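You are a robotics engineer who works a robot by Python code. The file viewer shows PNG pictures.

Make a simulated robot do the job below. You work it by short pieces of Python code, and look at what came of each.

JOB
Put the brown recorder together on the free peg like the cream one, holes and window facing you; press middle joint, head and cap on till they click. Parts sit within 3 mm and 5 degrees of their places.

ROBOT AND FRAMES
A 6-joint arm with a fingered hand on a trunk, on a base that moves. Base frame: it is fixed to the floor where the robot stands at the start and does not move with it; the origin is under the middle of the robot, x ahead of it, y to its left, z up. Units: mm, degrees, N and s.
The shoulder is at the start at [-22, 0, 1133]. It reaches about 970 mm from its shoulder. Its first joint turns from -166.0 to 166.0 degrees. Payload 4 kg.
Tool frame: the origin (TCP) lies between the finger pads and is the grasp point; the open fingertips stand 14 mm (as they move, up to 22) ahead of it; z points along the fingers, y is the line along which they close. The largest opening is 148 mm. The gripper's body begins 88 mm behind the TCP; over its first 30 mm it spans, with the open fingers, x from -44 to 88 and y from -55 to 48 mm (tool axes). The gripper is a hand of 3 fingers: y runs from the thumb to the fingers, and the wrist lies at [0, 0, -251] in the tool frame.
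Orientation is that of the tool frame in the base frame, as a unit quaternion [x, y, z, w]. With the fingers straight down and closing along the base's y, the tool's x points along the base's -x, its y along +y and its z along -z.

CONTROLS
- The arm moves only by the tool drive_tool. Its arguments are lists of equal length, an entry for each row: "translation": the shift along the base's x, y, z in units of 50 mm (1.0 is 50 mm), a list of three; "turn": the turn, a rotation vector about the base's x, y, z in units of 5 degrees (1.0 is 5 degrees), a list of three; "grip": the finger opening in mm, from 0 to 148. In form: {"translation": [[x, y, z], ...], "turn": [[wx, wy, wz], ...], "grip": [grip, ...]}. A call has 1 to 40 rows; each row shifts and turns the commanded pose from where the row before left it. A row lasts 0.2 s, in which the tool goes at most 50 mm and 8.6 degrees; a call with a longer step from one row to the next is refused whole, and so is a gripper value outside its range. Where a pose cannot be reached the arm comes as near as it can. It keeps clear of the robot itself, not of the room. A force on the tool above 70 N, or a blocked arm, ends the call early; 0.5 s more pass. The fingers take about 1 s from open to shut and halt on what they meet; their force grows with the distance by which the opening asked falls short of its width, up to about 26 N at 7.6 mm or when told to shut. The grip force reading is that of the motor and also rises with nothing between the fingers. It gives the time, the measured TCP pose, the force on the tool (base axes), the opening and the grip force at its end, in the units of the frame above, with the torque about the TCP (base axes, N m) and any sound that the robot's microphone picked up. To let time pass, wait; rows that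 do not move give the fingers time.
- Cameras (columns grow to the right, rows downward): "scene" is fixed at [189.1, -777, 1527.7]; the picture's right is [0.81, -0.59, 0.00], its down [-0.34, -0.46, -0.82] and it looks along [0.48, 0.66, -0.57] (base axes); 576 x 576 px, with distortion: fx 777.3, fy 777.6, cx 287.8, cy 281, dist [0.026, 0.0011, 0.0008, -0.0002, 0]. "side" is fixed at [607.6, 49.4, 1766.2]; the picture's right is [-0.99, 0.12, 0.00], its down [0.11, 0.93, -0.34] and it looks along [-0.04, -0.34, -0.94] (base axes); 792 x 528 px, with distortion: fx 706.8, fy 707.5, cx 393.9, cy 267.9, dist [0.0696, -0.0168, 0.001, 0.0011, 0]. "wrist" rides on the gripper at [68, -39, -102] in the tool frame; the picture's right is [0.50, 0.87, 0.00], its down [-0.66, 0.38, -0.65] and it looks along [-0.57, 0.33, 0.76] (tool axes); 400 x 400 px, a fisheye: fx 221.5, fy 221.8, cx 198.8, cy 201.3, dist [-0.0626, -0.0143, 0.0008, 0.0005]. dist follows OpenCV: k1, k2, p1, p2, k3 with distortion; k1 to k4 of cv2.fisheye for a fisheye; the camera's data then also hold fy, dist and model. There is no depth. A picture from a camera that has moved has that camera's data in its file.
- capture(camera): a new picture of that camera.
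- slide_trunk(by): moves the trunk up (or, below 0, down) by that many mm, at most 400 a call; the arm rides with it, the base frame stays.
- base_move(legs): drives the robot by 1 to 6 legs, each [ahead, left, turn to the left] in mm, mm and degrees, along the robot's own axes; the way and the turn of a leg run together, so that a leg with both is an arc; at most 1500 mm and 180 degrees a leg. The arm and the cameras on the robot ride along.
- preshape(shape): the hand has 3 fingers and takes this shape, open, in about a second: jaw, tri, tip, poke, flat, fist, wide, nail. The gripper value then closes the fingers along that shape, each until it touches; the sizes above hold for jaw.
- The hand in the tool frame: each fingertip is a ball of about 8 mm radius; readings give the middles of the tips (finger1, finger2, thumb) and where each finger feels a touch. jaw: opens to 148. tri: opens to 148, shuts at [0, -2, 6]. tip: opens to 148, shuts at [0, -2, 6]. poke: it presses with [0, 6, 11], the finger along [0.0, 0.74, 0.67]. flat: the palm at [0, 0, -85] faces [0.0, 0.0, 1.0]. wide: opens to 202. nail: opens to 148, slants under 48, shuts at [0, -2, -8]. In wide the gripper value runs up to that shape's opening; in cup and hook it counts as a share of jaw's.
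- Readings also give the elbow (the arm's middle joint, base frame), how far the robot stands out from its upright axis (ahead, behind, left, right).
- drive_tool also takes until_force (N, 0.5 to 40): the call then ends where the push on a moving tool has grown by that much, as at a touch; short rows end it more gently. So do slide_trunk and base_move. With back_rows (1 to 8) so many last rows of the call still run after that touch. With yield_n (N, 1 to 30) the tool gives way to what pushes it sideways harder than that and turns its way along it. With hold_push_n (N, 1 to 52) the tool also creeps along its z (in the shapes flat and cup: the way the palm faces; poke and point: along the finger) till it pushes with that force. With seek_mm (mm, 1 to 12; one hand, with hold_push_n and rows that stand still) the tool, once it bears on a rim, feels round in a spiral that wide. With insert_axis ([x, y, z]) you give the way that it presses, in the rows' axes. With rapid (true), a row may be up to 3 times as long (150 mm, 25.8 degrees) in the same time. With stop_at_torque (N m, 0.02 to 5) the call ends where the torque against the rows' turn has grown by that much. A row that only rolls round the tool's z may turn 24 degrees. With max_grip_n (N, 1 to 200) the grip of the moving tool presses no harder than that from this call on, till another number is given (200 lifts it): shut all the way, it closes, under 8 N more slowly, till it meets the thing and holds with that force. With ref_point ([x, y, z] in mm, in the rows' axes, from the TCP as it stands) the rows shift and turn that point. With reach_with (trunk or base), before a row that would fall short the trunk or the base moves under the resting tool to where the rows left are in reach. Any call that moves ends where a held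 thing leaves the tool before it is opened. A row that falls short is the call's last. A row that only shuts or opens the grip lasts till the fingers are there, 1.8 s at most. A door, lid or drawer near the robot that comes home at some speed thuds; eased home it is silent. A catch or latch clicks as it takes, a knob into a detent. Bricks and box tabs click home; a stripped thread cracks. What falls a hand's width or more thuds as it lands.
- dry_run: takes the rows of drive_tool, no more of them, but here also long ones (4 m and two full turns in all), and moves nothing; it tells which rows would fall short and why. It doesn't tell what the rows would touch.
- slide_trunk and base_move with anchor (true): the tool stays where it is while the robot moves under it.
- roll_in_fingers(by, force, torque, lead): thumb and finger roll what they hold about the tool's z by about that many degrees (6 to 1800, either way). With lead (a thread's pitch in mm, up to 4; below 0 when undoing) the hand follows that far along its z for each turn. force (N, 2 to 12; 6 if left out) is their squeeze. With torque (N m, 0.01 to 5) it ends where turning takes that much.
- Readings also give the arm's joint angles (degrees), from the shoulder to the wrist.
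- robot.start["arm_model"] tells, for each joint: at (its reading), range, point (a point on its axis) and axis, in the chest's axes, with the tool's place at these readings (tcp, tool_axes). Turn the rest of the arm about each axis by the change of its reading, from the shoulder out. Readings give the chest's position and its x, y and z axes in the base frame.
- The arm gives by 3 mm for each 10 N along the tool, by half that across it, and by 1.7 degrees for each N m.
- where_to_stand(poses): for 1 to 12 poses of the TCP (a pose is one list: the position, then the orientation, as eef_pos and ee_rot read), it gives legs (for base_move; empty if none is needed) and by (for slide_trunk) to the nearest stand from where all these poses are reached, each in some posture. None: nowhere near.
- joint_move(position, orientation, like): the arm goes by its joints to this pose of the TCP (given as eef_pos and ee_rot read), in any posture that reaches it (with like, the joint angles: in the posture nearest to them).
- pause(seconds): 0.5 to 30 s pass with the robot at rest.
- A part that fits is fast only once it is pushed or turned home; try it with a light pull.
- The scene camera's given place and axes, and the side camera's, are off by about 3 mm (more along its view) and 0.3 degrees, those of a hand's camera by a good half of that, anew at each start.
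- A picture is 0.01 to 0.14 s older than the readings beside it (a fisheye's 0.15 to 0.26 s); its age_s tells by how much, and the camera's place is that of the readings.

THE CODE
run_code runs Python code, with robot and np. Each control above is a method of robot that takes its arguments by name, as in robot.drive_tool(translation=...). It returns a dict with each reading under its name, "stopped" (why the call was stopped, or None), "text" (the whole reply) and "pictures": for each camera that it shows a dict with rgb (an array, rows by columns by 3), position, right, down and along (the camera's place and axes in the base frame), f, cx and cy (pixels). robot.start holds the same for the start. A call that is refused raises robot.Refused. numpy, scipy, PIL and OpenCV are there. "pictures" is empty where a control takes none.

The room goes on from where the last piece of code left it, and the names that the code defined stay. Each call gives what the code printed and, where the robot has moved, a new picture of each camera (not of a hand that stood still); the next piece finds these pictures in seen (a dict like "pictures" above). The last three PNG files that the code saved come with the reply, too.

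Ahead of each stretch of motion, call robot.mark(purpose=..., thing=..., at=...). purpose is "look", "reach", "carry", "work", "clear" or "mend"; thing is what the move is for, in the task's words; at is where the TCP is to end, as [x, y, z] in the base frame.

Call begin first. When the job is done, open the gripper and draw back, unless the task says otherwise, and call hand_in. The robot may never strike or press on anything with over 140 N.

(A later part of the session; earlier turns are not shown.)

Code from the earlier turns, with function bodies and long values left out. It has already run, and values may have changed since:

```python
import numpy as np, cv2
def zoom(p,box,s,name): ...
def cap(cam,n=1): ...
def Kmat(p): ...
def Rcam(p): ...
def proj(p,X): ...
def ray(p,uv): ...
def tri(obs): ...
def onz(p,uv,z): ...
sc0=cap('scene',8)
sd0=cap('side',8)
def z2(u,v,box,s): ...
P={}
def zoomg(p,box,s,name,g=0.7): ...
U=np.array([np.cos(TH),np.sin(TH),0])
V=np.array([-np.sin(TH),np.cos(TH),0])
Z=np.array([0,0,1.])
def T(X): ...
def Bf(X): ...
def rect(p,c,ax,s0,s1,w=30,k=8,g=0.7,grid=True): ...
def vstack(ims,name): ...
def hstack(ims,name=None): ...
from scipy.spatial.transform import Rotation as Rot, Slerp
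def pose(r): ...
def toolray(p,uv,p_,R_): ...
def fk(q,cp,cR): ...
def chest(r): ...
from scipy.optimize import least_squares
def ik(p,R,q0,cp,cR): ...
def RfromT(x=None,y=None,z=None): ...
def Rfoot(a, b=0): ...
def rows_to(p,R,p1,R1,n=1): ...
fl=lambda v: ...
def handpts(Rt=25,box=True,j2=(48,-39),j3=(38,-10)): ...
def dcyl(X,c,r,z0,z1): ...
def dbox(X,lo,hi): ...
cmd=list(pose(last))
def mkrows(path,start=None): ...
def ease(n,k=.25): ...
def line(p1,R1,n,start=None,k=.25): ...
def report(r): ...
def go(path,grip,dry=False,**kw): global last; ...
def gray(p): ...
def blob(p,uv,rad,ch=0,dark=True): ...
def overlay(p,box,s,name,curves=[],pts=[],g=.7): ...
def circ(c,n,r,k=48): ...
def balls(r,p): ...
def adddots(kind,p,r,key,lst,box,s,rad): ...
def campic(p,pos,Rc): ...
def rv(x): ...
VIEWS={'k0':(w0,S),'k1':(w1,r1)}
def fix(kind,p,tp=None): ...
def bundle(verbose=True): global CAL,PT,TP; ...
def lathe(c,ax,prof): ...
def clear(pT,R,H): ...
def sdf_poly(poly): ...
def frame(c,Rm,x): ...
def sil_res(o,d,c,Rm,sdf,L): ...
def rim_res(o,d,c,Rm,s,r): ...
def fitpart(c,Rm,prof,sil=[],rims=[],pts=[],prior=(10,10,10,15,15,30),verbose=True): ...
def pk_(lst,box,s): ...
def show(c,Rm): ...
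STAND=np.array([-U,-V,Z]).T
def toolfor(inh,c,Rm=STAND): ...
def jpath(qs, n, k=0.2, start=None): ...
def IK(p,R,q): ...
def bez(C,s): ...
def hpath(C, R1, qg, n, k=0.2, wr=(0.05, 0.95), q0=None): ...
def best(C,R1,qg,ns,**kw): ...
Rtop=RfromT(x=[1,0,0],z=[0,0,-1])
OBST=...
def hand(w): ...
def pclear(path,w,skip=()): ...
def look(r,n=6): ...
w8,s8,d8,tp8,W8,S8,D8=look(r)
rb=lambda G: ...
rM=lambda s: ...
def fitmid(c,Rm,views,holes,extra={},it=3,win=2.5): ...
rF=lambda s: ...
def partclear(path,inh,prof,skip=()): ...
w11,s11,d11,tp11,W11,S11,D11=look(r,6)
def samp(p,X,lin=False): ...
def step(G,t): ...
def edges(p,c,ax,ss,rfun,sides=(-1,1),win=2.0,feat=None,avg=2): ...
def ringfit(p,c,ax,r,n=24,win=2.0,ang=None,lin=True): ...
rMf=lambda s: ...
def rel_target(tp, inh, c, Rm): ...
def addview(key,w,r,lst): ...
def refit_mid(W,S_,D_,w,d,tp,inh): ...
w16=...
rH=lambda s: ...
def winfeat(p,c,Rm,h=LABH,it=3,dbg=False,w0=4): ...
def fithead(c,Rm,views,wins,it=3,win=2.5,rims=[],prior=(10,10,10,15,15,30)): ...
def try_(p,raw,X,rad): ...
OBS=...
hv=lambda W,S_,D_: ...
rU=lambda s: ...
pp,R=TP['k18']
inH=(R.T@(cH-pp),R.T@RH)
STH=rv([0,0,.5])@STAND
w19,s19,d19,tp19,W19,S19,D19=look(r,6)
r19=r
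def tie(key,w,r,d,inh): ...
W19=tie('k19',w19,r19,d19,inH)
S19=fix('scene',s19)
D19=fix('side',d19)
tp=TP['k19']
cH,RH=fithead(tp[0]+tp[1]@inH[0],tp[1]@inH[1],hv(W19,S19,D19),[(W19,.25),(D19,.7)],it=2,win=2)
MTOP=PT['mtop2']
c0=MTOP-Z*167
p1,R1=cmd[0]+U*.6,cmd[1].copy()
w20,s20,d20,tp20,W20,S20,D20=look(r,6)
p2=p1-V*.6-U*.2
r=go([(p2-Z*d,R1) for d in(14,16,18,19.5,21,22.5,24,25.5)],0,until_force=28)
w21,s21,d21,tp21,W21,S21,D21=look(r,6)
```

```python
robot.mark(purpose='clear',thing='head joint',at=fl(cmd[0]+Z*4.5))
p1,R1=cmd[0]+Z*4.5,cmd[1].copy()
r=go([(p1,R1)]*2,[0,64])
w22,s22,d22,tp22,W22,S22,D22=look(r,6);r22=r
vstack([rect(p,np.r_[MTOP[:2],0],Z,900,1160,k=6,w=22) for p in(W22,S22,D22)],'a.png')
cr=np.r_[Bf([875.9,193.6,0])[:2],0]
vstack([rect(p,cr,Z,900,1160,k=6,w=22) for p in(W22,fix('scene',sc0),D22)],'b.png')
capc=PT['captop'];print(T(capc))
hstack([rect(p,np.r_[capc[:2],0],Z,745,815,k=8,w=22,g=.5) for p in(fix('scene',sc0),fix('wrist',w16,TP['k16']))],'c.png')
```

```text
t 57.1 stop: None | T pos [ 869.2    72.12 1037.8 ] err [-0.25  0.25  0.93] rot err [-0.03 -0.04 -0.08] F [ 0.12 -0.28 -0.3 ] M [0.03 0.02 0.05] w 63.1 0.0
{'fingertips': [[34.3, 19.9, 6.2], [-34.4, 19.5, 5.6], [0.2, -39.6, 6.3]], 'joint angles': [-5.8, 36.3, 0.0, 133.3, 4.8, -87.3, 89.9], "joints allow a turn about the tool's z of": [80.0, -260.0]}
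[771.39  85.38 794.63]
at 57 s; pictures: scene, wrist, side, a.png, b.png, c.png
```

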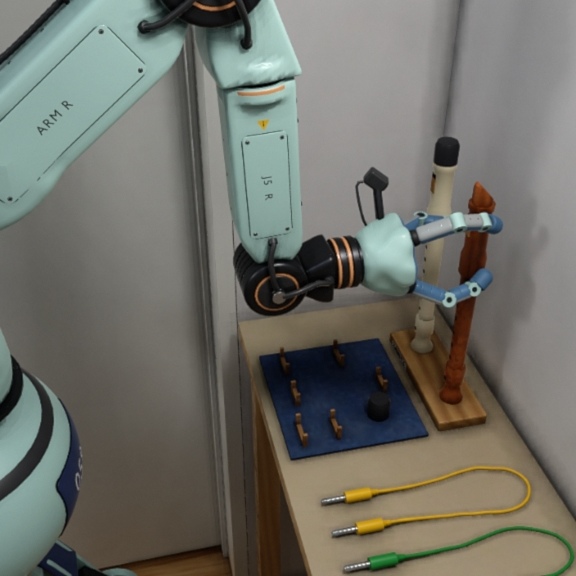

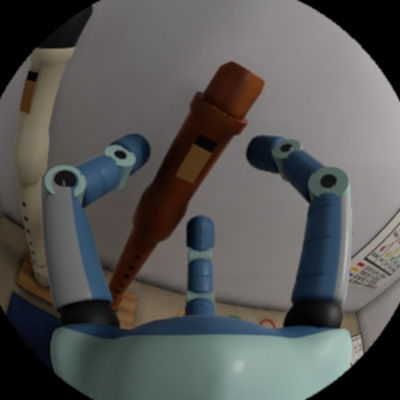

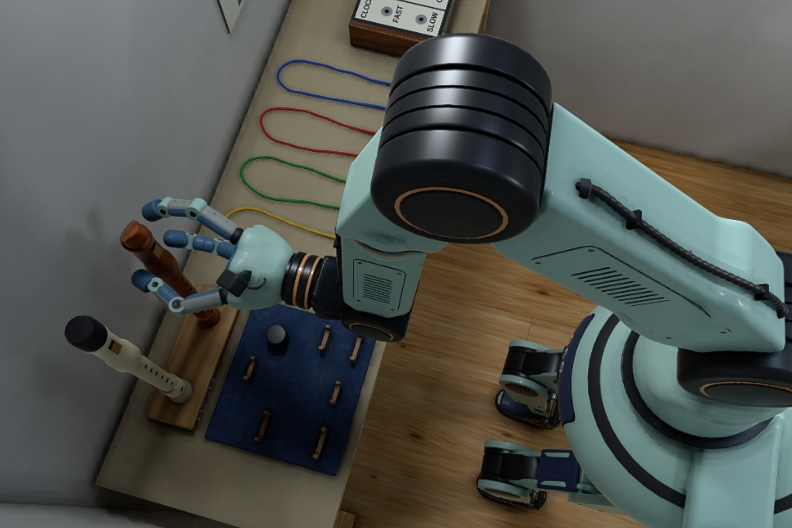

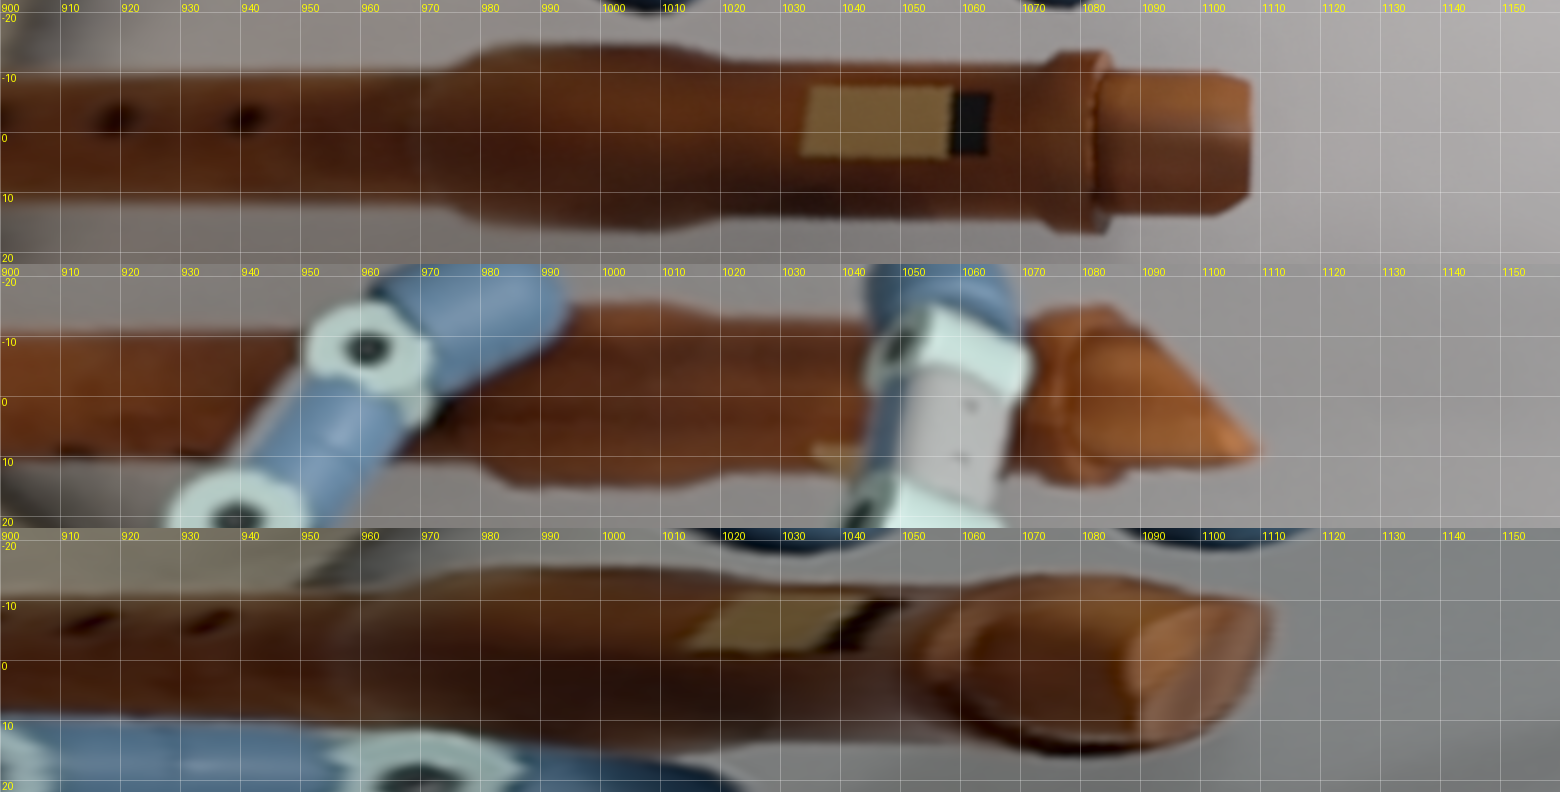

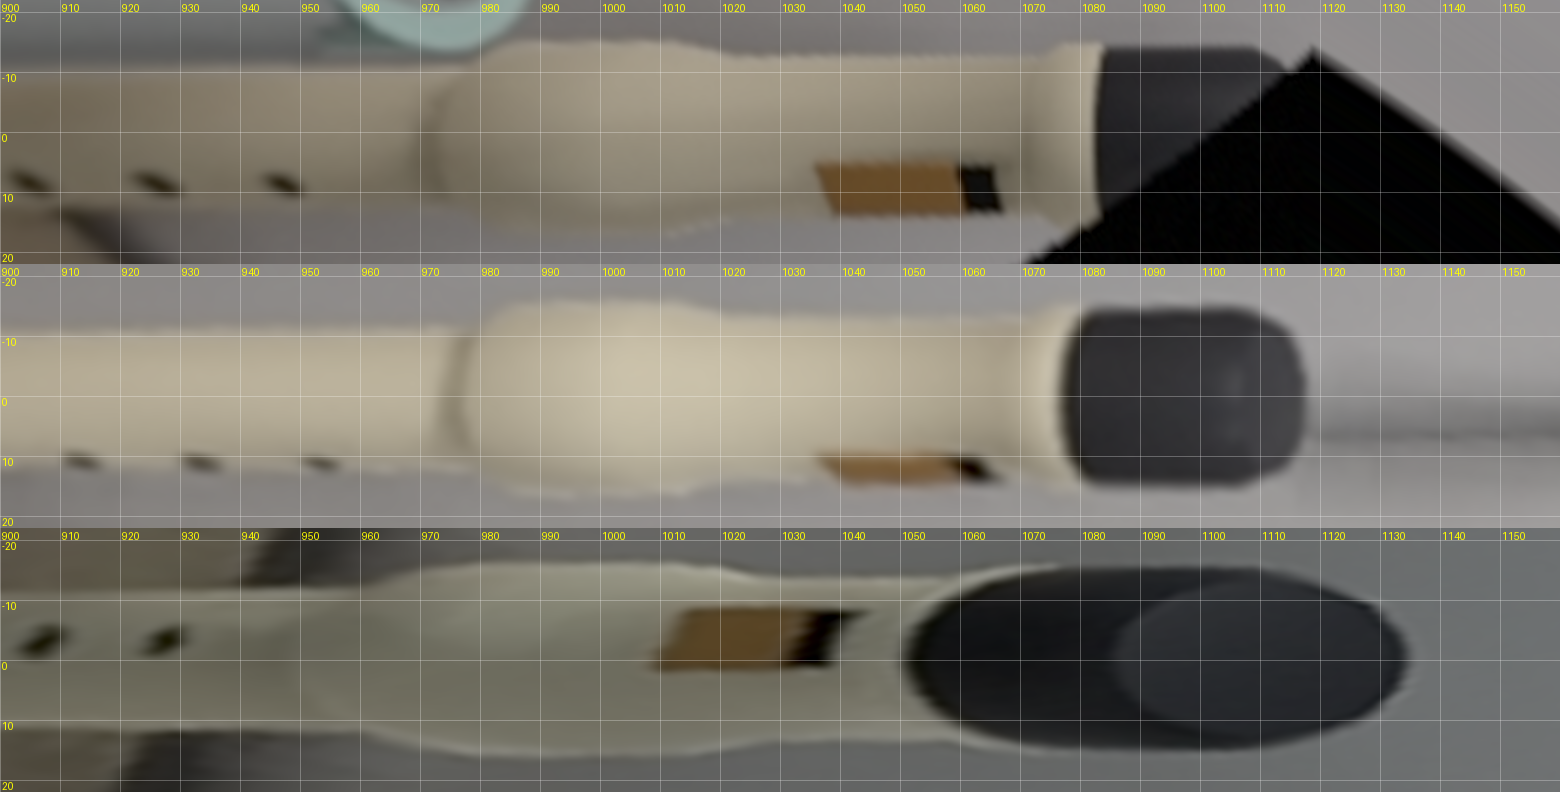

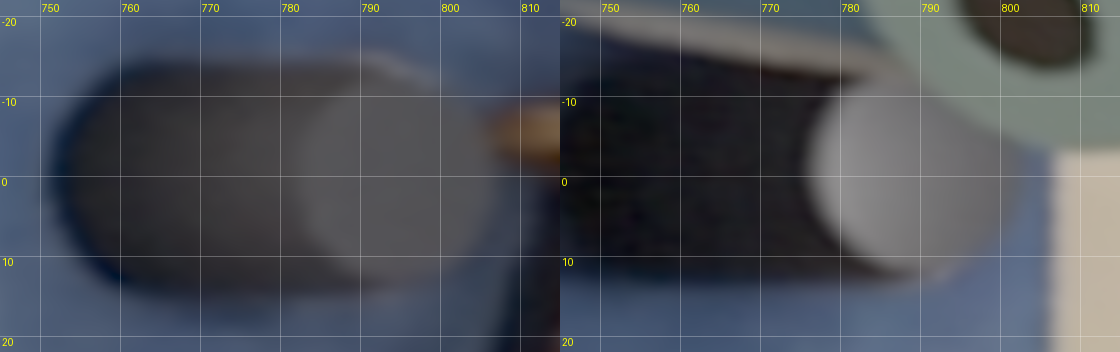

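```python
def crop(p,box,s,g=.5): return overlay(p,box,s,None,g=g)
vstack([hstack([crop(p,(355,380,405,430),8) for p in(sc0,s8,s22)]),hstack([crop(p,(252,312,302,362),8) for p in(sd0,d11,d22)])],'a.png')
W16=fix('wrist',w16,TP['k16'])
overlay(W16,(280,100,390,200),10,'b.png',[circ(capc,Z,13),circ(capc-Z*30,Z,15)],[PT['matC']],g=.5)
for key in VIEWS:
    W=fix('wrist',VIEWS[key][0],TP[key]);print(key,T(TP[key][0]-pose(VIEWS[key][1])[0]),[(o[2],np.round(proj(W,PT[o[2]])[0]-o[3],1).tolist()) for o in OBS if o[1] is VIEWS[key][0] and np.abs(proj(W,PT[o[2]])[0]-o[3]).max()>.7])
```

```text
k0 [ 0.46 -0.51  0.17] []
k1 [-0.48 -0.55 -0.14] []
k2 [-0.56 -0.88  0.31] []
k4 [-0.66 -0.45  0.79] [('st3', [-1.2, 0.6])]
k7 [-0.45 -0.09 -0.1 ] []
k8 [-0.01  0.39  0.09] [('matC', [-0.9, -0.7])]
k9 [0.11 0.18 0.41] []
k11 [ 0.63 -0.07  1.06] []
k12 [-0.1  -0.71  0.74] []
k15 [ 0.22 -0.43  0.14] []
k16 [-1.01 -0.88  0.51] [('matC', [1.5, 0.1]), ('matD', [1.0, -1.6])]
k18 [-0.88  0.83 -0.28] []
k19 [ 0.73 -0.48  0.61] [('c3', [0.7, -0.8])]
at 57 s; pictures: a.png, b.png
```

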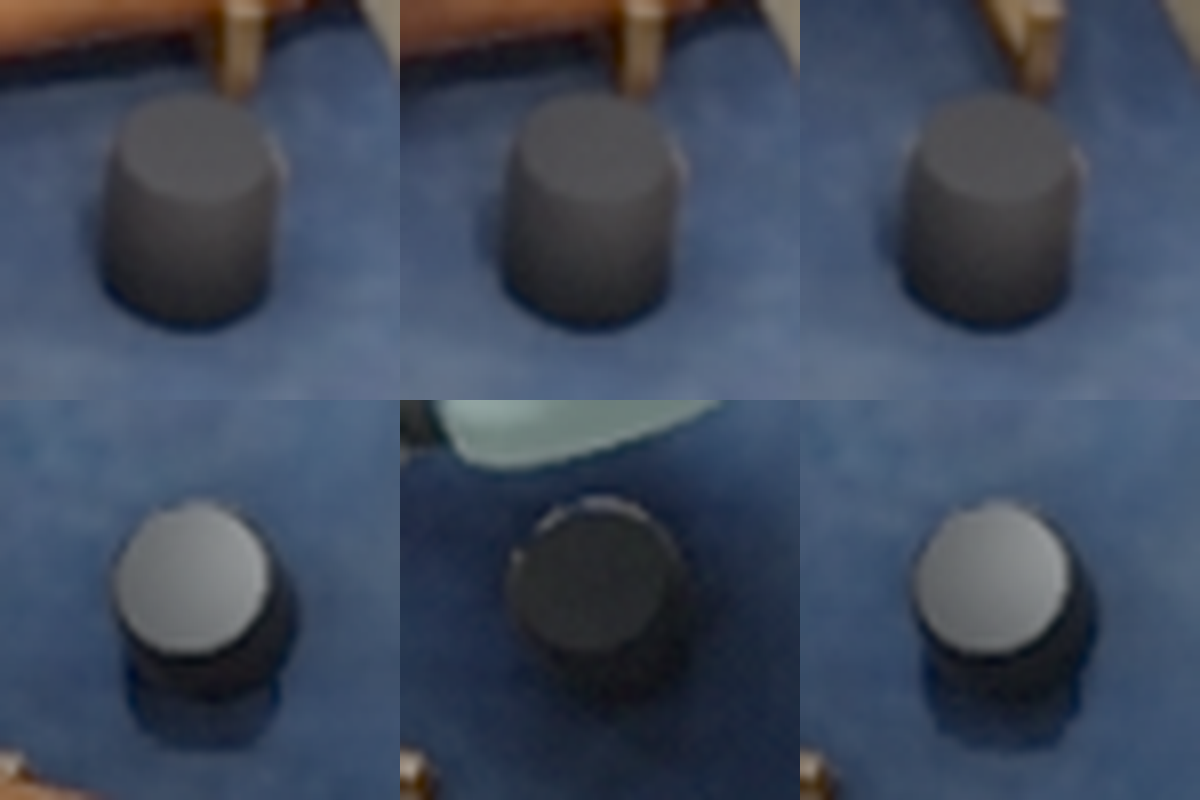

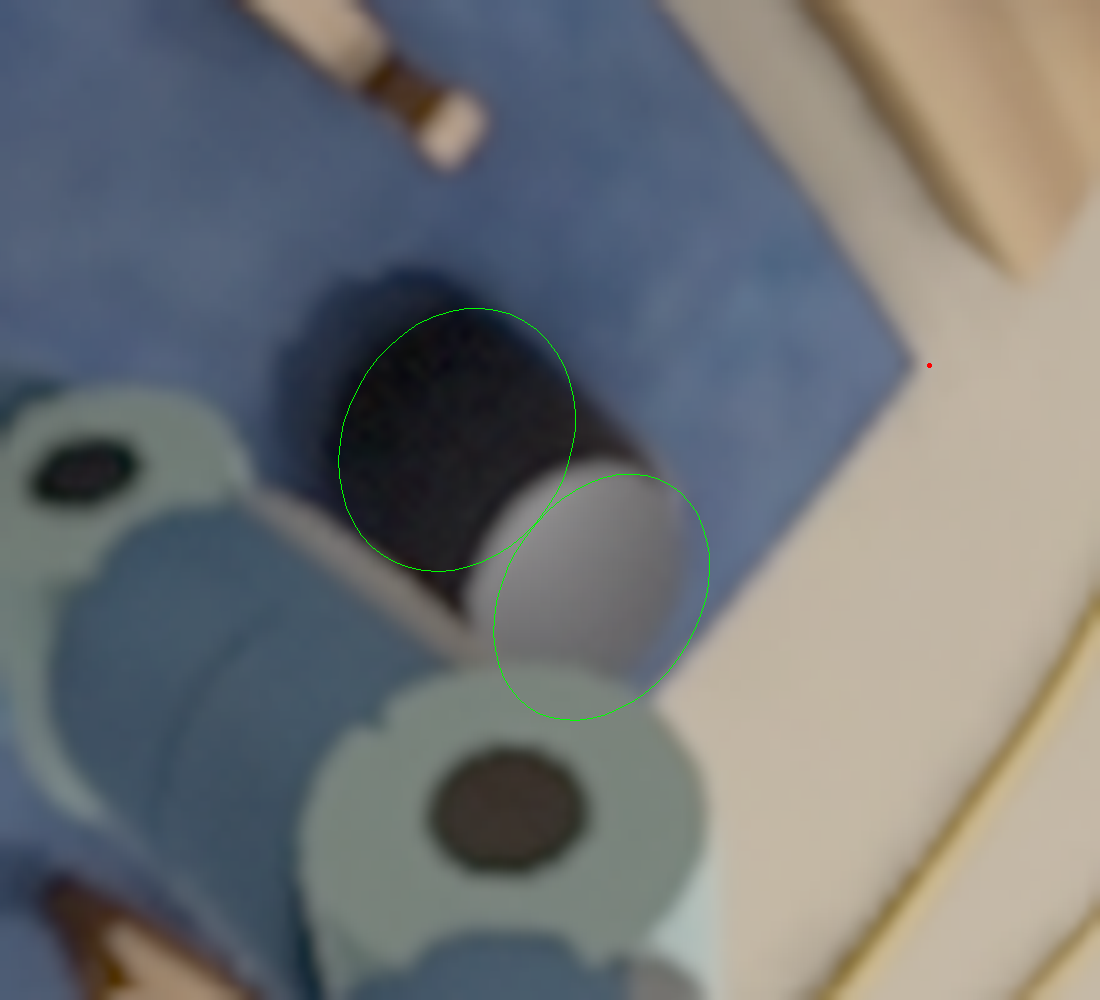

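```python
OBST['own']=lambda X:dcyl(X,(875.7,83.8),15.8,750,1109)
OBST['rests']=lambda X:np.min([dbox(X,(u-3,v-22,750),(u+3,v+22,790)) for u,v in((658,68.5),(705,68.5),(666,138),(793,138),(666,208),(749,208))],0)
Rcap=rv([0,0,90])@Rtop
pkC=np.array([771.4,85.4,765.3+17+6]);pre=Bf(pkC+[0,0,42])
path,qq=best([cmd[0],cmd[0]-U*125-Z*5,pre+Z*110-U*15,pre],Rcap,[-5,40,0,105,0,30,5],(19,20,21),wr=(.12,.92))
g=np.interp(np.arange(len(path)),[5,10],[64,48])
for (p,R),q in zip(path,qq):print(T(p),q)
cl=pclear(path,g);print(cl);print(pclear([(Bf(pkC),Rcap)],48));print(pclear([(Bf([875.7,83.8,1083+23]),Rcap)],30))
go(path,g,dry=True)
```

```text
[ 861.79   71.89 1036.45] [ -5.71  35.54   0.   134.77   4.38 -87.19  90.  ]
[ 846.27   72.04 1034.74] [ -5.87  34.21   0.   137.68   4.38 -87.19  90.  ]
[ 823.66   72.63 1029.56] [ -6.16  32.53   0.   141.72   4.36 -86.89  89.79]
[ 803.23   73.69 1020.47] [ -6.34  29.01   0.   145.3    4.07 -81.17  85.73]
[ 790.65   74.76 1011.15] [ -6.32  25.1    0.   146.94   3.63 -72.5   79.58]
[ 782.02   75.79 1001.75] [ -6.2   21.57   0.   147.21   3.13 -62.88  72.75]
[775.78  76.78 992.2 ] [ -6.04  18.67   0.   146.42   2.62 -52.91  65.68]
[771.17  77.75 982.46] [ -5.86  16.57   0.   144.75   2.11 -42.88  58.56]
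[767.78  78.68 972.46] [ -5.71  15.34   0.   142.33   1.6  -32.95  51.52]
[765.34  79.58 962.12] [ -5.61  15.01   0.   139.24   1.1  -23.22  44.62]
[763.68  80.46 951.32] [ -5.57  15.59   0.   135.56   0.62 -13.74  37.89]
[762.69  81.32 939.86] [ -5.6   17.04   0.   131.35   0.15  -4.56  31.37]
[762.32  82.17 927.44] [ -5.69  19.33   0.   126.68  -0.31   4.29  25.1 ]
[762.57  83.   913.56] [ -5.83  22.43   0.   121.59  -0.74  12.72  19.11]
[763.54  83.83 897.22] [ -6.    26.34   0.   116.17  -1.14  20.53  13.57]
[765.54  84.65 876.2 ] [ -6.17  31.08   0.   110.7   -1.47  26.96   9.01]
[768.21  85.19 854.13] [ -6.21  35.08   0.   107.41  -1.57  29.02   7.55]
[770.33  85.38 838.13] [ -6.18  37.61   0.   105.82  -1.57  29.02   7.55]
[771.4  85.4 830.3] [ -6.16  38.84   0.   105.02  -1.57  29.02   7.55]
{'cap': (25.7, 18), 'table': (51.3, 18), 'stand': (63.2, 18), 'cream': (49.2, 0), 'own': (5.8, 0), 'wall': (68.5, 0), 'lwall': (185.0, 12), 'rests': (26.5, 18)}
{'cap': (8.6, 0), 'table': (9.3, 0), 'stand': (41.3, 0), 'cream': (64.3, 0), 'own': (18.5, 0), 'wall': (103.6, 0), 'lwall': (185.6, 0), 'rests': (-9.0, 0)}
{'cap': (304.1, 0), 'table': (327.0, 0), 'stand': (314.5, 0), 'cream': (48.5, 0), 'own': (-0.8, 0), 'wall': (-0.7, 0), 'lwall': (187.2, 0), 'rests': (308.8, 0)}
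19 rows, max step 23.204747942965053 9.619907542112973 would fall short: row 5, 6 (row 5: joint 3 at its end (1 is at the shoulder); short by 4.0 mm and 1.0 degrees; another posture of the arm reaches the last pose; with reach_with the robot looks for a place from which the rows are in reach)
fingertips at the last pose, as now bent (base frame): [[776.0, -195.0, 826.0], [750.0, -258.0, 826.0], [707.0, -203.0, 826.0]]
at 57 s; pictures: scene, wrist, side
```

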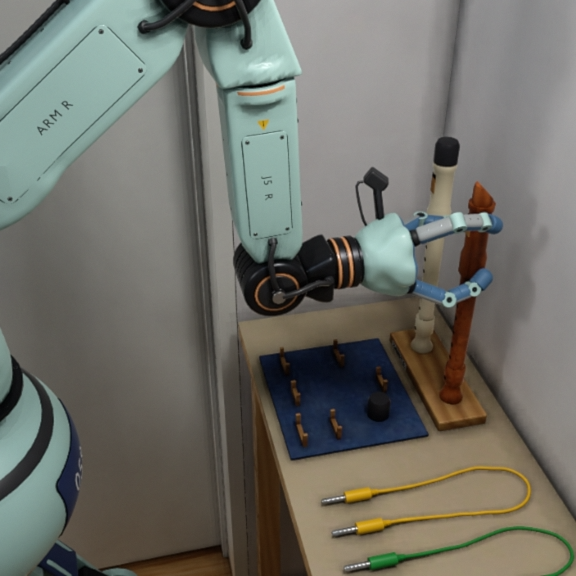

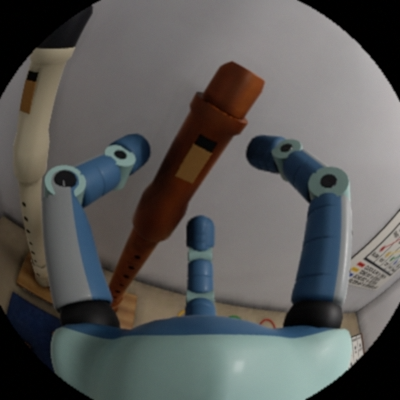

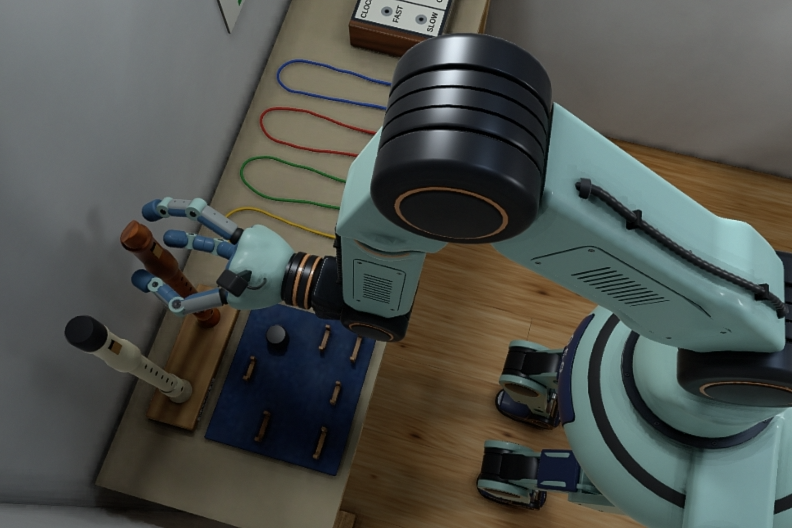

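```python
OBST['rests']=lambda X:np.min([dbox(X,(u-3,v-w,750),(u+3,v+w,790)) for u,v,w in((658,68.5,22),(705,68.5,19),(666,138,17),(793,138,18),(666,208,22),(749,208,22))],0)
Rcap=rv([0,0,60])@Rtop
path,qq=best([cmd[0],cmd[0]-U*90-Z*18,pre+Z*95-U*8,pre],Rcap,[-5,40,0,105,0,30,35],(20,21,22),wr=(.09,.92))
g=np.interp(np.arange(len(path)),[5,10],[64,48])
print(qq[:,3].max(),np.abs(qq[:,5]).min(),np.array([T(p) for p,R in path[:6]]))
cl=pclear(path,g);print(cl);print(pclear([(Bf(pkC),Rcap)],48))
t_,w_=mkrows(path);dr=robot.dry_run(translation=t_,turn=w_,grip=fl(g))['text'];print(dr,max(np.linalg.norm(w_,axis=1))*5)
if dr.startswith('every') and min(v[0] for v in cl.values())>4 and max(np.linalg.norm(w_,axis=1))*5<8.5:
    robot.mark(purpose='reach',thing='cap',at=fl(Bf(pkC)))
    r=go(path,g)
    w23,s23,d23,tp23,W23,S23,D23=look(r,6);r23=r
    overlay(W23,(100,60,300,260),6,'a.png',[circ(capc,Z,13),circ(capc-Z*29,Z,15)],g=.5)
    vstack([rect(p,np.r_[MTOP[:2],0],Z,760,1130,k=4,w=22) for p in(S23,D23)],'b.png')
```

```text
143.81220763969262 2.884336198566345 [[ 863.98   71.88 1035.66]
 [ 853.27   72.02 1032.58]
 [ 838.5    72.47 1026.44]
 [ 824.15   73.26 1017.76]
 [ 813.34   74.14 1008.78]
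 [ 804.95   75.04  999.8 ]]
{'cap': (25.7, 20), 'table': (51.3, 20), 'stand': (54.8, 20), 'cream': (48.5, 0), 'own': (5.2, 0), 'wall': (66.4, 0), 'lwall': (175.2, 20), 'rests': (31.1, 20)}
{'cap': (8.7, 0), 'table': (9.3, 0), 'stand': (26.3, 0), 'cream': (64.3, 0), 'own': (18.5, 0), 'wall': (103.6, 0), 'lwall': (175.2, 0), 'rests': (9.2, 0)}
every row is in reach
fingertips at the last pose, as now bent (base frame): [[783.0, -214.0, 826.0], [729.0, -255.0, 826.0], [720.0, -187.0, 826.0]] 7.228630457784979
t 61.7 stop: None | T pos [771.21  85.32 831.6 ] err [-0.19 -0.08  1.3 ] rot err [ 0.14 -0.33  0.26] F [ 0.62 -0.71  0.5 ] M [-0.05  0.03  0.01] w 47.3 0.0
{'fingertips': [[26.5, 15.6, 5.8], [-26.7, 16.2, 6.3], [-0.6, -31.9, 5.5]], 'joint angles': [-6.2, 38.7, 0.0, 105.4, -1.7, 28.4, 37.4], "joints allow a turn about the tool's z of": [130.0, -210.0]}
at 62 s; pictures: scene, wrist, side, a.png, b.png
```

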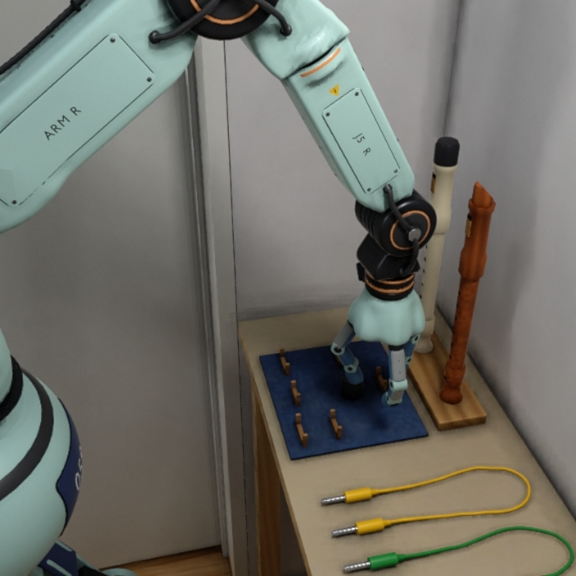

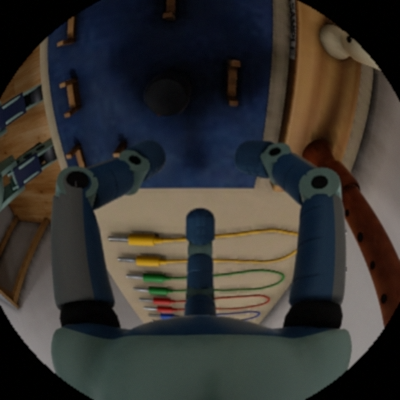

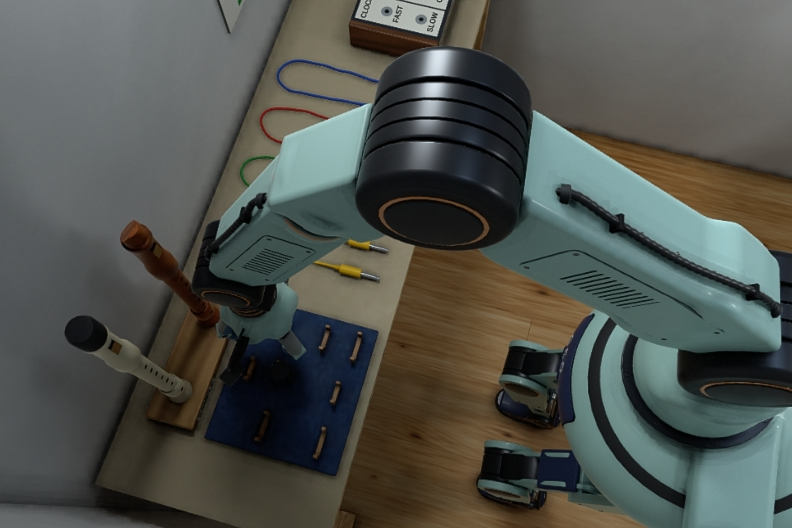

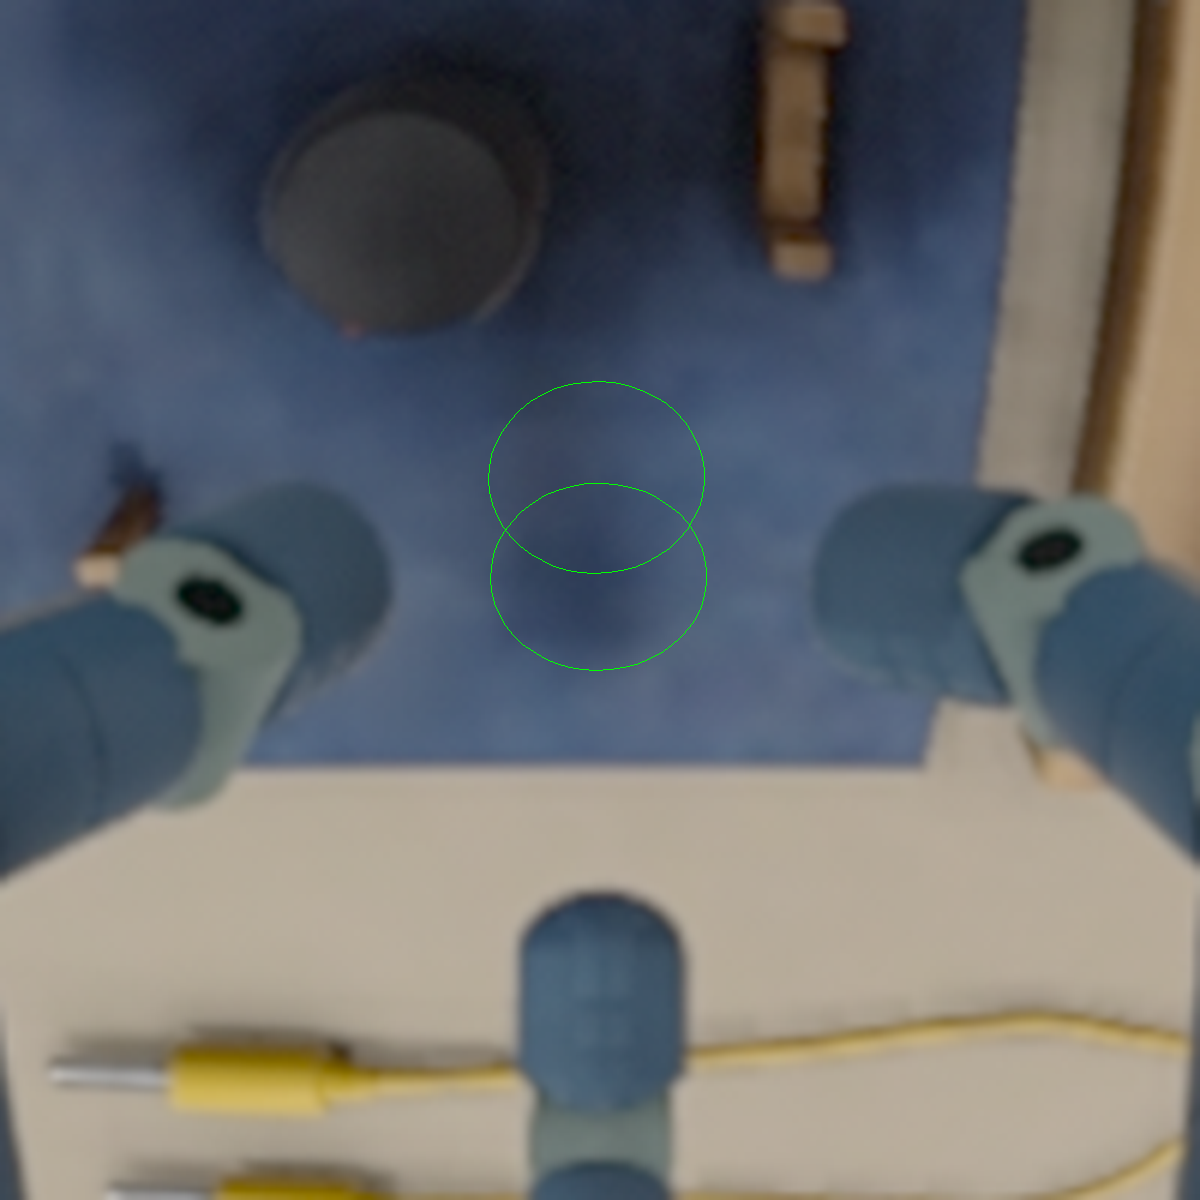

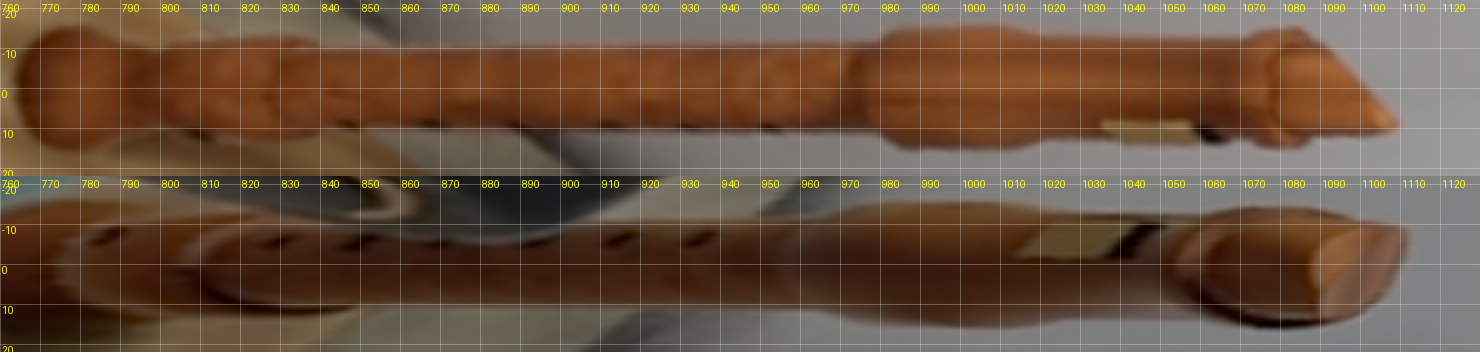

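```python
print(r23['text'])
hstack([overlay(S23,(325,355,395,425),10,None,g=.5),overlay(D23,(245,325,315,400),10,None,g=.5)],'a.png')
c1=onz(W23,z2(396,220,(100,60),6),794.3);print(T(c1))
for it in range(3):
    uv=ringfit(W23,c1,Z,13,lin=False,win=2);X=np.array([onz(W23,u,794.3) for u in uv])
    s=least_squares(lambda x:np.hypot(X[:,0]-x[0],X[:,1]-x[1])-x[2],np.r_[c1[:2],13],loss='soft_l1',f_scale=.3);c1=np.r_[s.x[:2],794.3]
print(T(c1),s.x[2],proj(D23,c1),proj(S23,c1))
overlay(W23,(120,50,220,140),10,'b.png',[circ(c1,Z,13),circ(c1-Z*29,Z,15)],g=.5)
```

```text
time: 61.7
eef_pos: [744.4, -218.9, 831.6]
ee_rot: [0.947, 0.322, 0.003, 0.001]
wrist_force: [0.3, -0.9, 0.5]
torque: [-0.03, 0.05, 0.01]
gripper_width: 47.3
gripper_force: 0.0
shape: jaw
fingertips: [[26.5, 15.6, 5.8], [-26.7, 16.2, 6.3], [-0.6, -31.9, 5.5]]
joint angles: [-6.2, 38.7, 0.0, 105.4, -1.7, 28.4, 37.4]
elbow: [549.7, -165.4, 1365.0]
joints allow a turn about the tool's z of: [130.0, -210.0]
trunk travel left (down, up): [-282.0, 35.0]
robot x, y, heading: [285.6, -89.7, -22.4]
stands out: [536.0, 273.0, 359.0, 260.0]
chest position: [241.0, -66.9, 1135.6]
chest axes: [[0.9157, -0.382, -0.1247], [0.385, 0.9229, 0.0], [0.1151, -0.048, 0.9922]]
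[749.45 130.86 794.3 ]
[749.05 129.9  794.3 ] 13.449398856513007 [[280.02 368.52]] [[353.62 379.01]]
at 62 s; pictures: a.png, b.png
```

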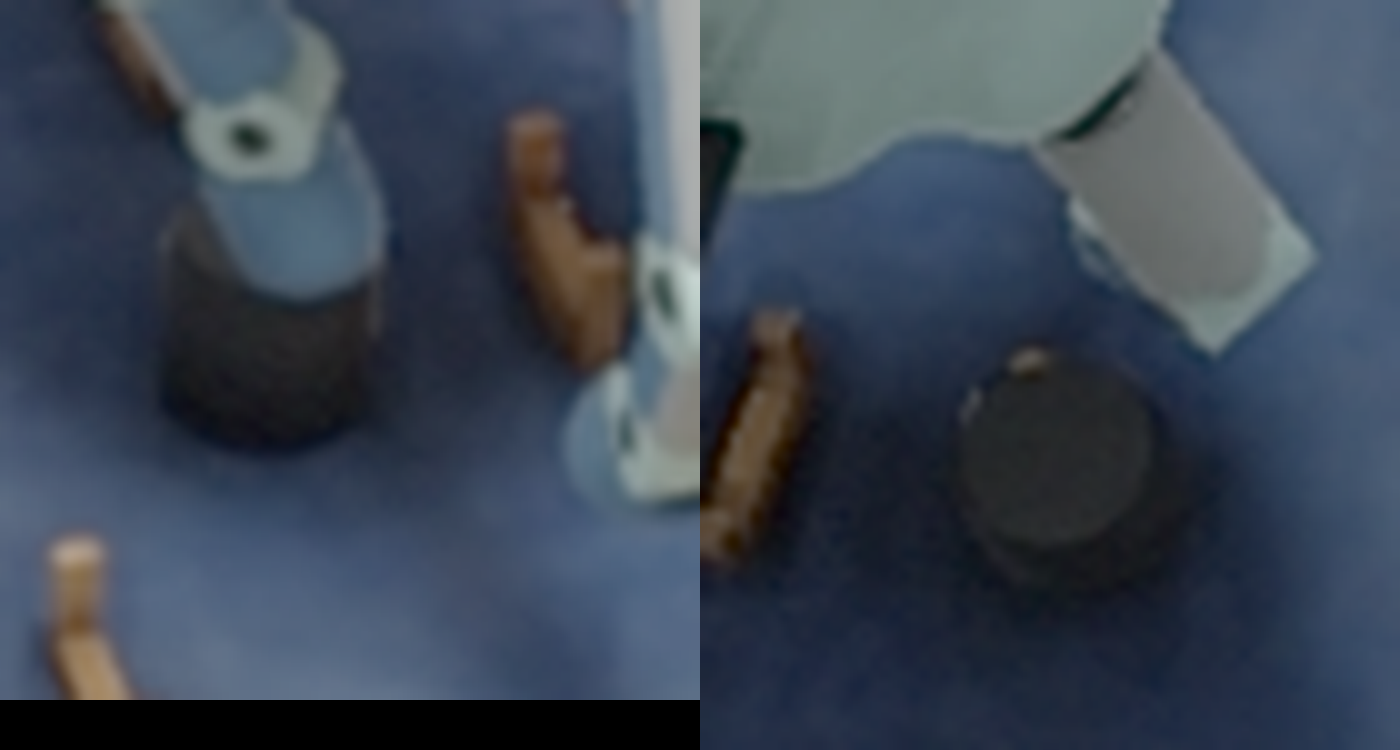

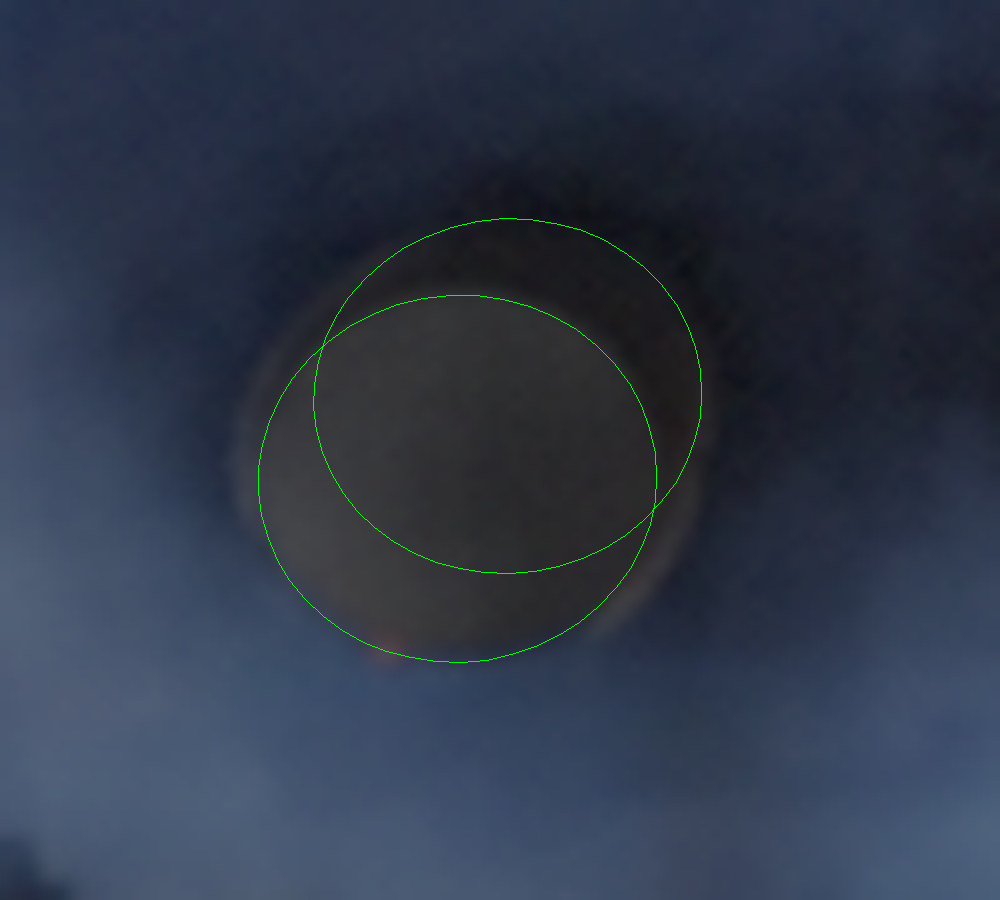

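```python
a=onz(D23,z2(1058-700,452,(245,325),10),794.3);b=onz(W23,z2(456,470,(120,50),10),794.3);print(T(a),T(b))
capT=T(a+b)/2
OBST['cap']=lambda X:dcyl(X,capT[:2],15,750,794.5)
Rcap=rv([0,0,90])@Rtop
pkC=np.array([capT[0],capT[1],765.3+17+6]);eo=tp23[0]-cmd[0];g1=Bf(pkC)-eo*.8
C=[cmd[0],g1+Z*46-Bf([-6,12,0]),g1+Z*42,g1+Z*40,g1];rvv=Rot.from_matrix(Rcap@cmd[1].T).as_rotvec()
path=[(bez(C,s),Rot.from_rotvec(rvv*min(1,s/.72)).as_matrix()@cmd[1]) for s in ease(10)]
cl=pclear(path,48);print(cl,np.array([T(p) for p,R in path]));go(path,48,dry=True)
if min(v[0] for v in cl.values())>4:
    robot.mark(purpose='reach',thing='cap',at=fl(Bf(pkC)))
    r=go(path,48)
    w24,s24,d24,tp24,W24,S24,D24=look(r,6);r24=r
    c1=Bf(capT)
    overlay(W24,(120,120,280,260),7,'a.png',[circ(c1,Z,13),circ(c1-Z*29,Z,15)],g=.5)
```

```text
[748.05 131.39 794.3 ] [749.16 130.67 794.3 ]
{'cap': (8.8, 8), 'table': (8.3, 9), 'stand': (57.1, 0), 'cream': (55.3, 7), 'own': (21.3, 0), 'wall': (106.1, 0), 'lwall': (139.9, 5), 'rests': (14.6, 9)} [[768.86  90.54 830.71]
 [763.85 100.67 831.2 ]
 [758.36 111.76 831.01]
 [754.37 119.79 829.77]
 [751.67 125.23 827.2 ]
 [750.01 128.58 822.72]
 [749.14 130.33 815.5 ]
 [748.81 130.99 804.4 ]
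 [748.76 131.09 793.25]
 [748.75 131.09 787.26]]
10 rows, max step 12.375128658830551 5.156765676567661 every row is in reach
fingertips at the last pose, as now bent (base frame): [[766.0, -149.0, 783.0], [746.0, -199.0, 783.0], [712.0, -156.0, 783.0]]
t 64.3 stop: None | T pos [748.25 132.19 788.1 ] err [-0.51  1.1   0.84] rot err [0.06 0.1  0.11] F [-0.09 -0.04  0.4 ] M [0.03 0.01 0.  ] w 47.3 0.1
{'fingertips': [[26.5, 15.6, 5.8], [-26.7, 16.2, 6.3], [-0.6, -31.9, 5.5]], 'joint angles': [-11.8, 43.2, 0.0, 107.0, -3.9, 22.8, 15.3], "joints allow a turn about the tool's z of": [150.0, -190.0]}
at 64 s; pictures: scene, wrist, side, a.png
```

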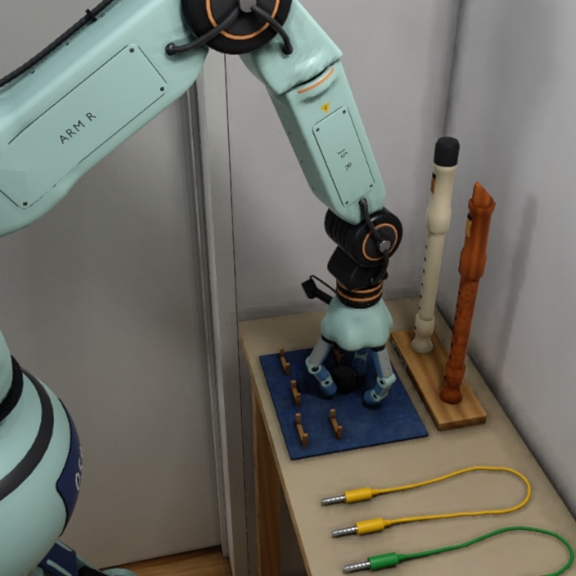

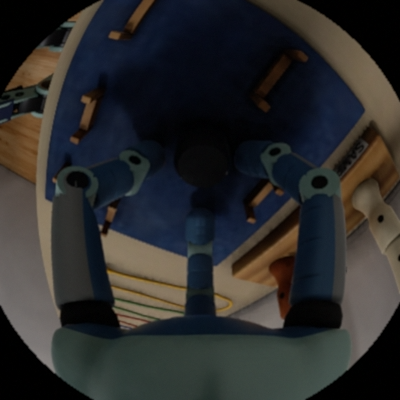

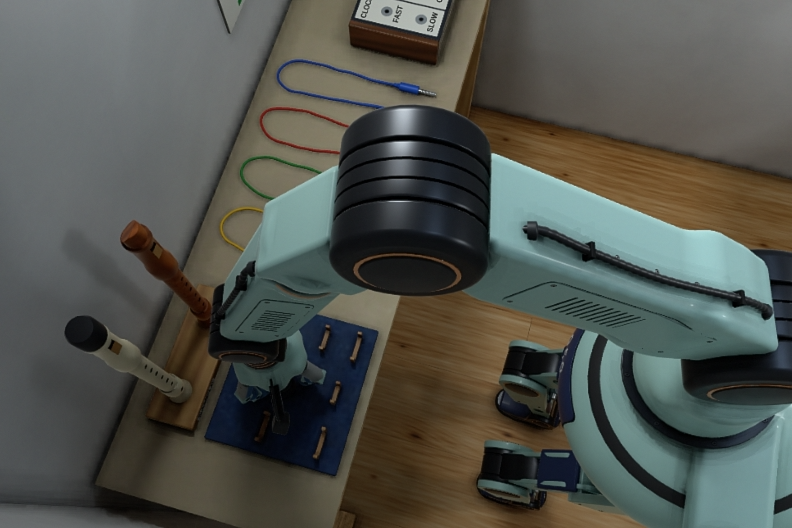

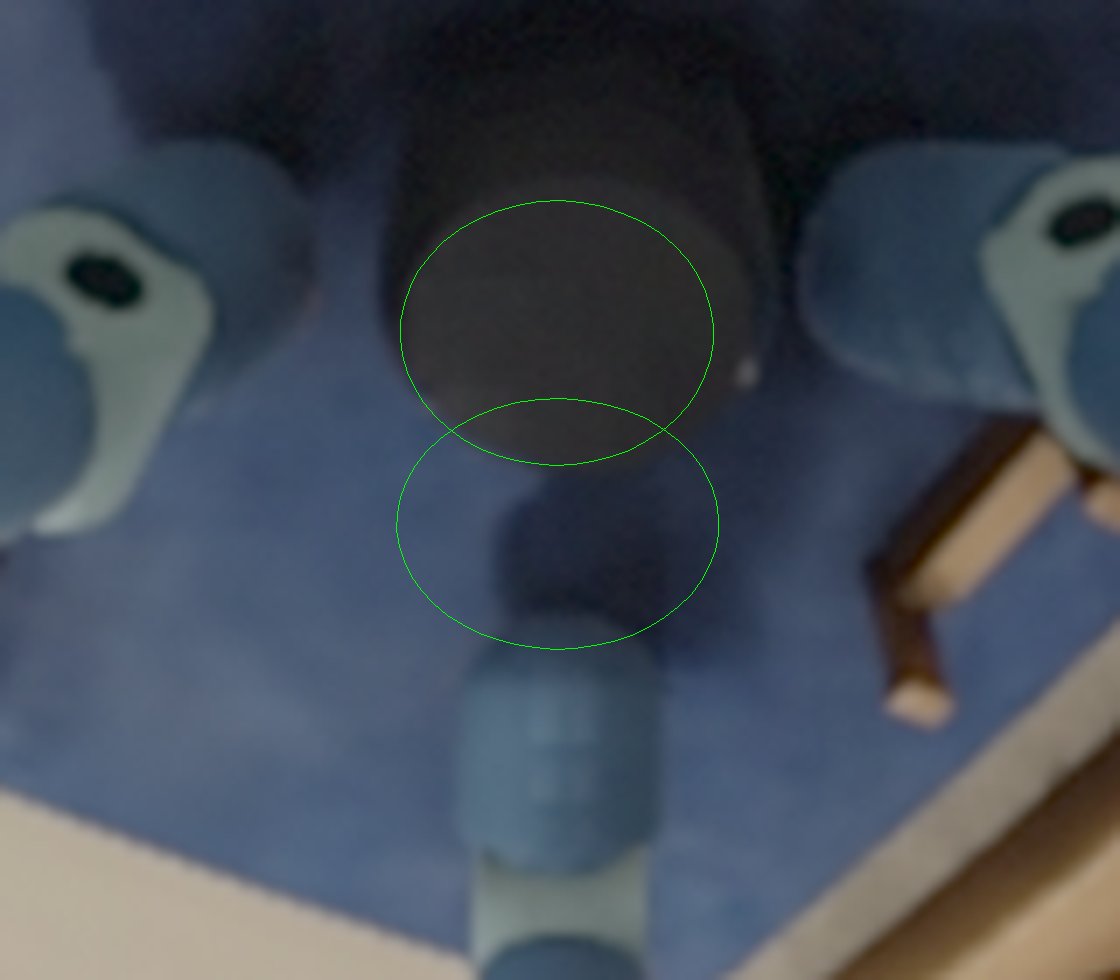

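```python
def captop(W,guess,z=794.3):
    c1=np.array(guess,float)
    for it in range(3):
        uv=ringfit(W,c1,Z,13,lin=False,win=2.5 if it==0 else 1.2);X=np.array([onz(W,u,z) for u in uv])
        s=least_squares(lambda x:np.hypot(X[:,0]-x[0],X[:,1]-x[1])-13.2,c1[:2],loss='soft_l1',f_scale=.3);c1=np.r_[s.x[:2],z]
    return c1
ca=captop(W24,onz(W24,z2(580,325,(120,120),7),794.3));print(T(ca))
r=robot.pause(seconds=1.0);last=r;print(r['text'])
w25,s25,d25,tp25,W25,S25,D25=look(r,8)
cb=captop(W25,ca);print(T(cb))
hstack([overlay(W,(150,110,260,210),7,None,[circ(ca,Z,13)],g=.45) for W in(W24,W25)],'a.png')
hstack([overlay(S_,(305,345,395,420),8,None,[circ(ca,Z,13),circ(ca-29*Z,Z,15)],g=.5) for S_ in(S24,S25)],'b.png')
```

```text
[740.38 147.94 794.3 ]
time: 65.3
eef_pos: [741.4, -166.8, 788.1]
ee_rot: [0.832, 0.555, 0.001, 0.0]
wrist_force: [0.2, -0.1, -0.9]
mean force: [-0.19, -0.07, 0.07]
torque: [0.0, -0.02, 0.03]
gripper_width: 47.3
gripper_force: 0.1
shape: jaw
fingertips: [[26.5, 15.6, 5.8], [-26.7, 16.2, 6.3], [-0.6, -31.9, 5.5]]
joint angles: [-11.8, 43.2, 0.0, 107.0, -3.9, 22.8, 15.3]
elbow: [575.1, -141.0, 1343.9]
trunk travel left (down, up): [-282.0, 35.0]
robot x, y, heading: [285.6, -89.7, -22.4]
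stands out: [502.0, 273.0, 359.0, 260.0]
chest position: [241.0, -66.8, 1135.6]
chest axes: [[0.9157, -0.382, -0.1247], [0.385, 0.9229, 0.0], [0.1151, -0.048, 0.9922]]
[740.07 148.06 794.3 ]
at 65 s; pictures: scene, wrist, side, a.png, b.png
```

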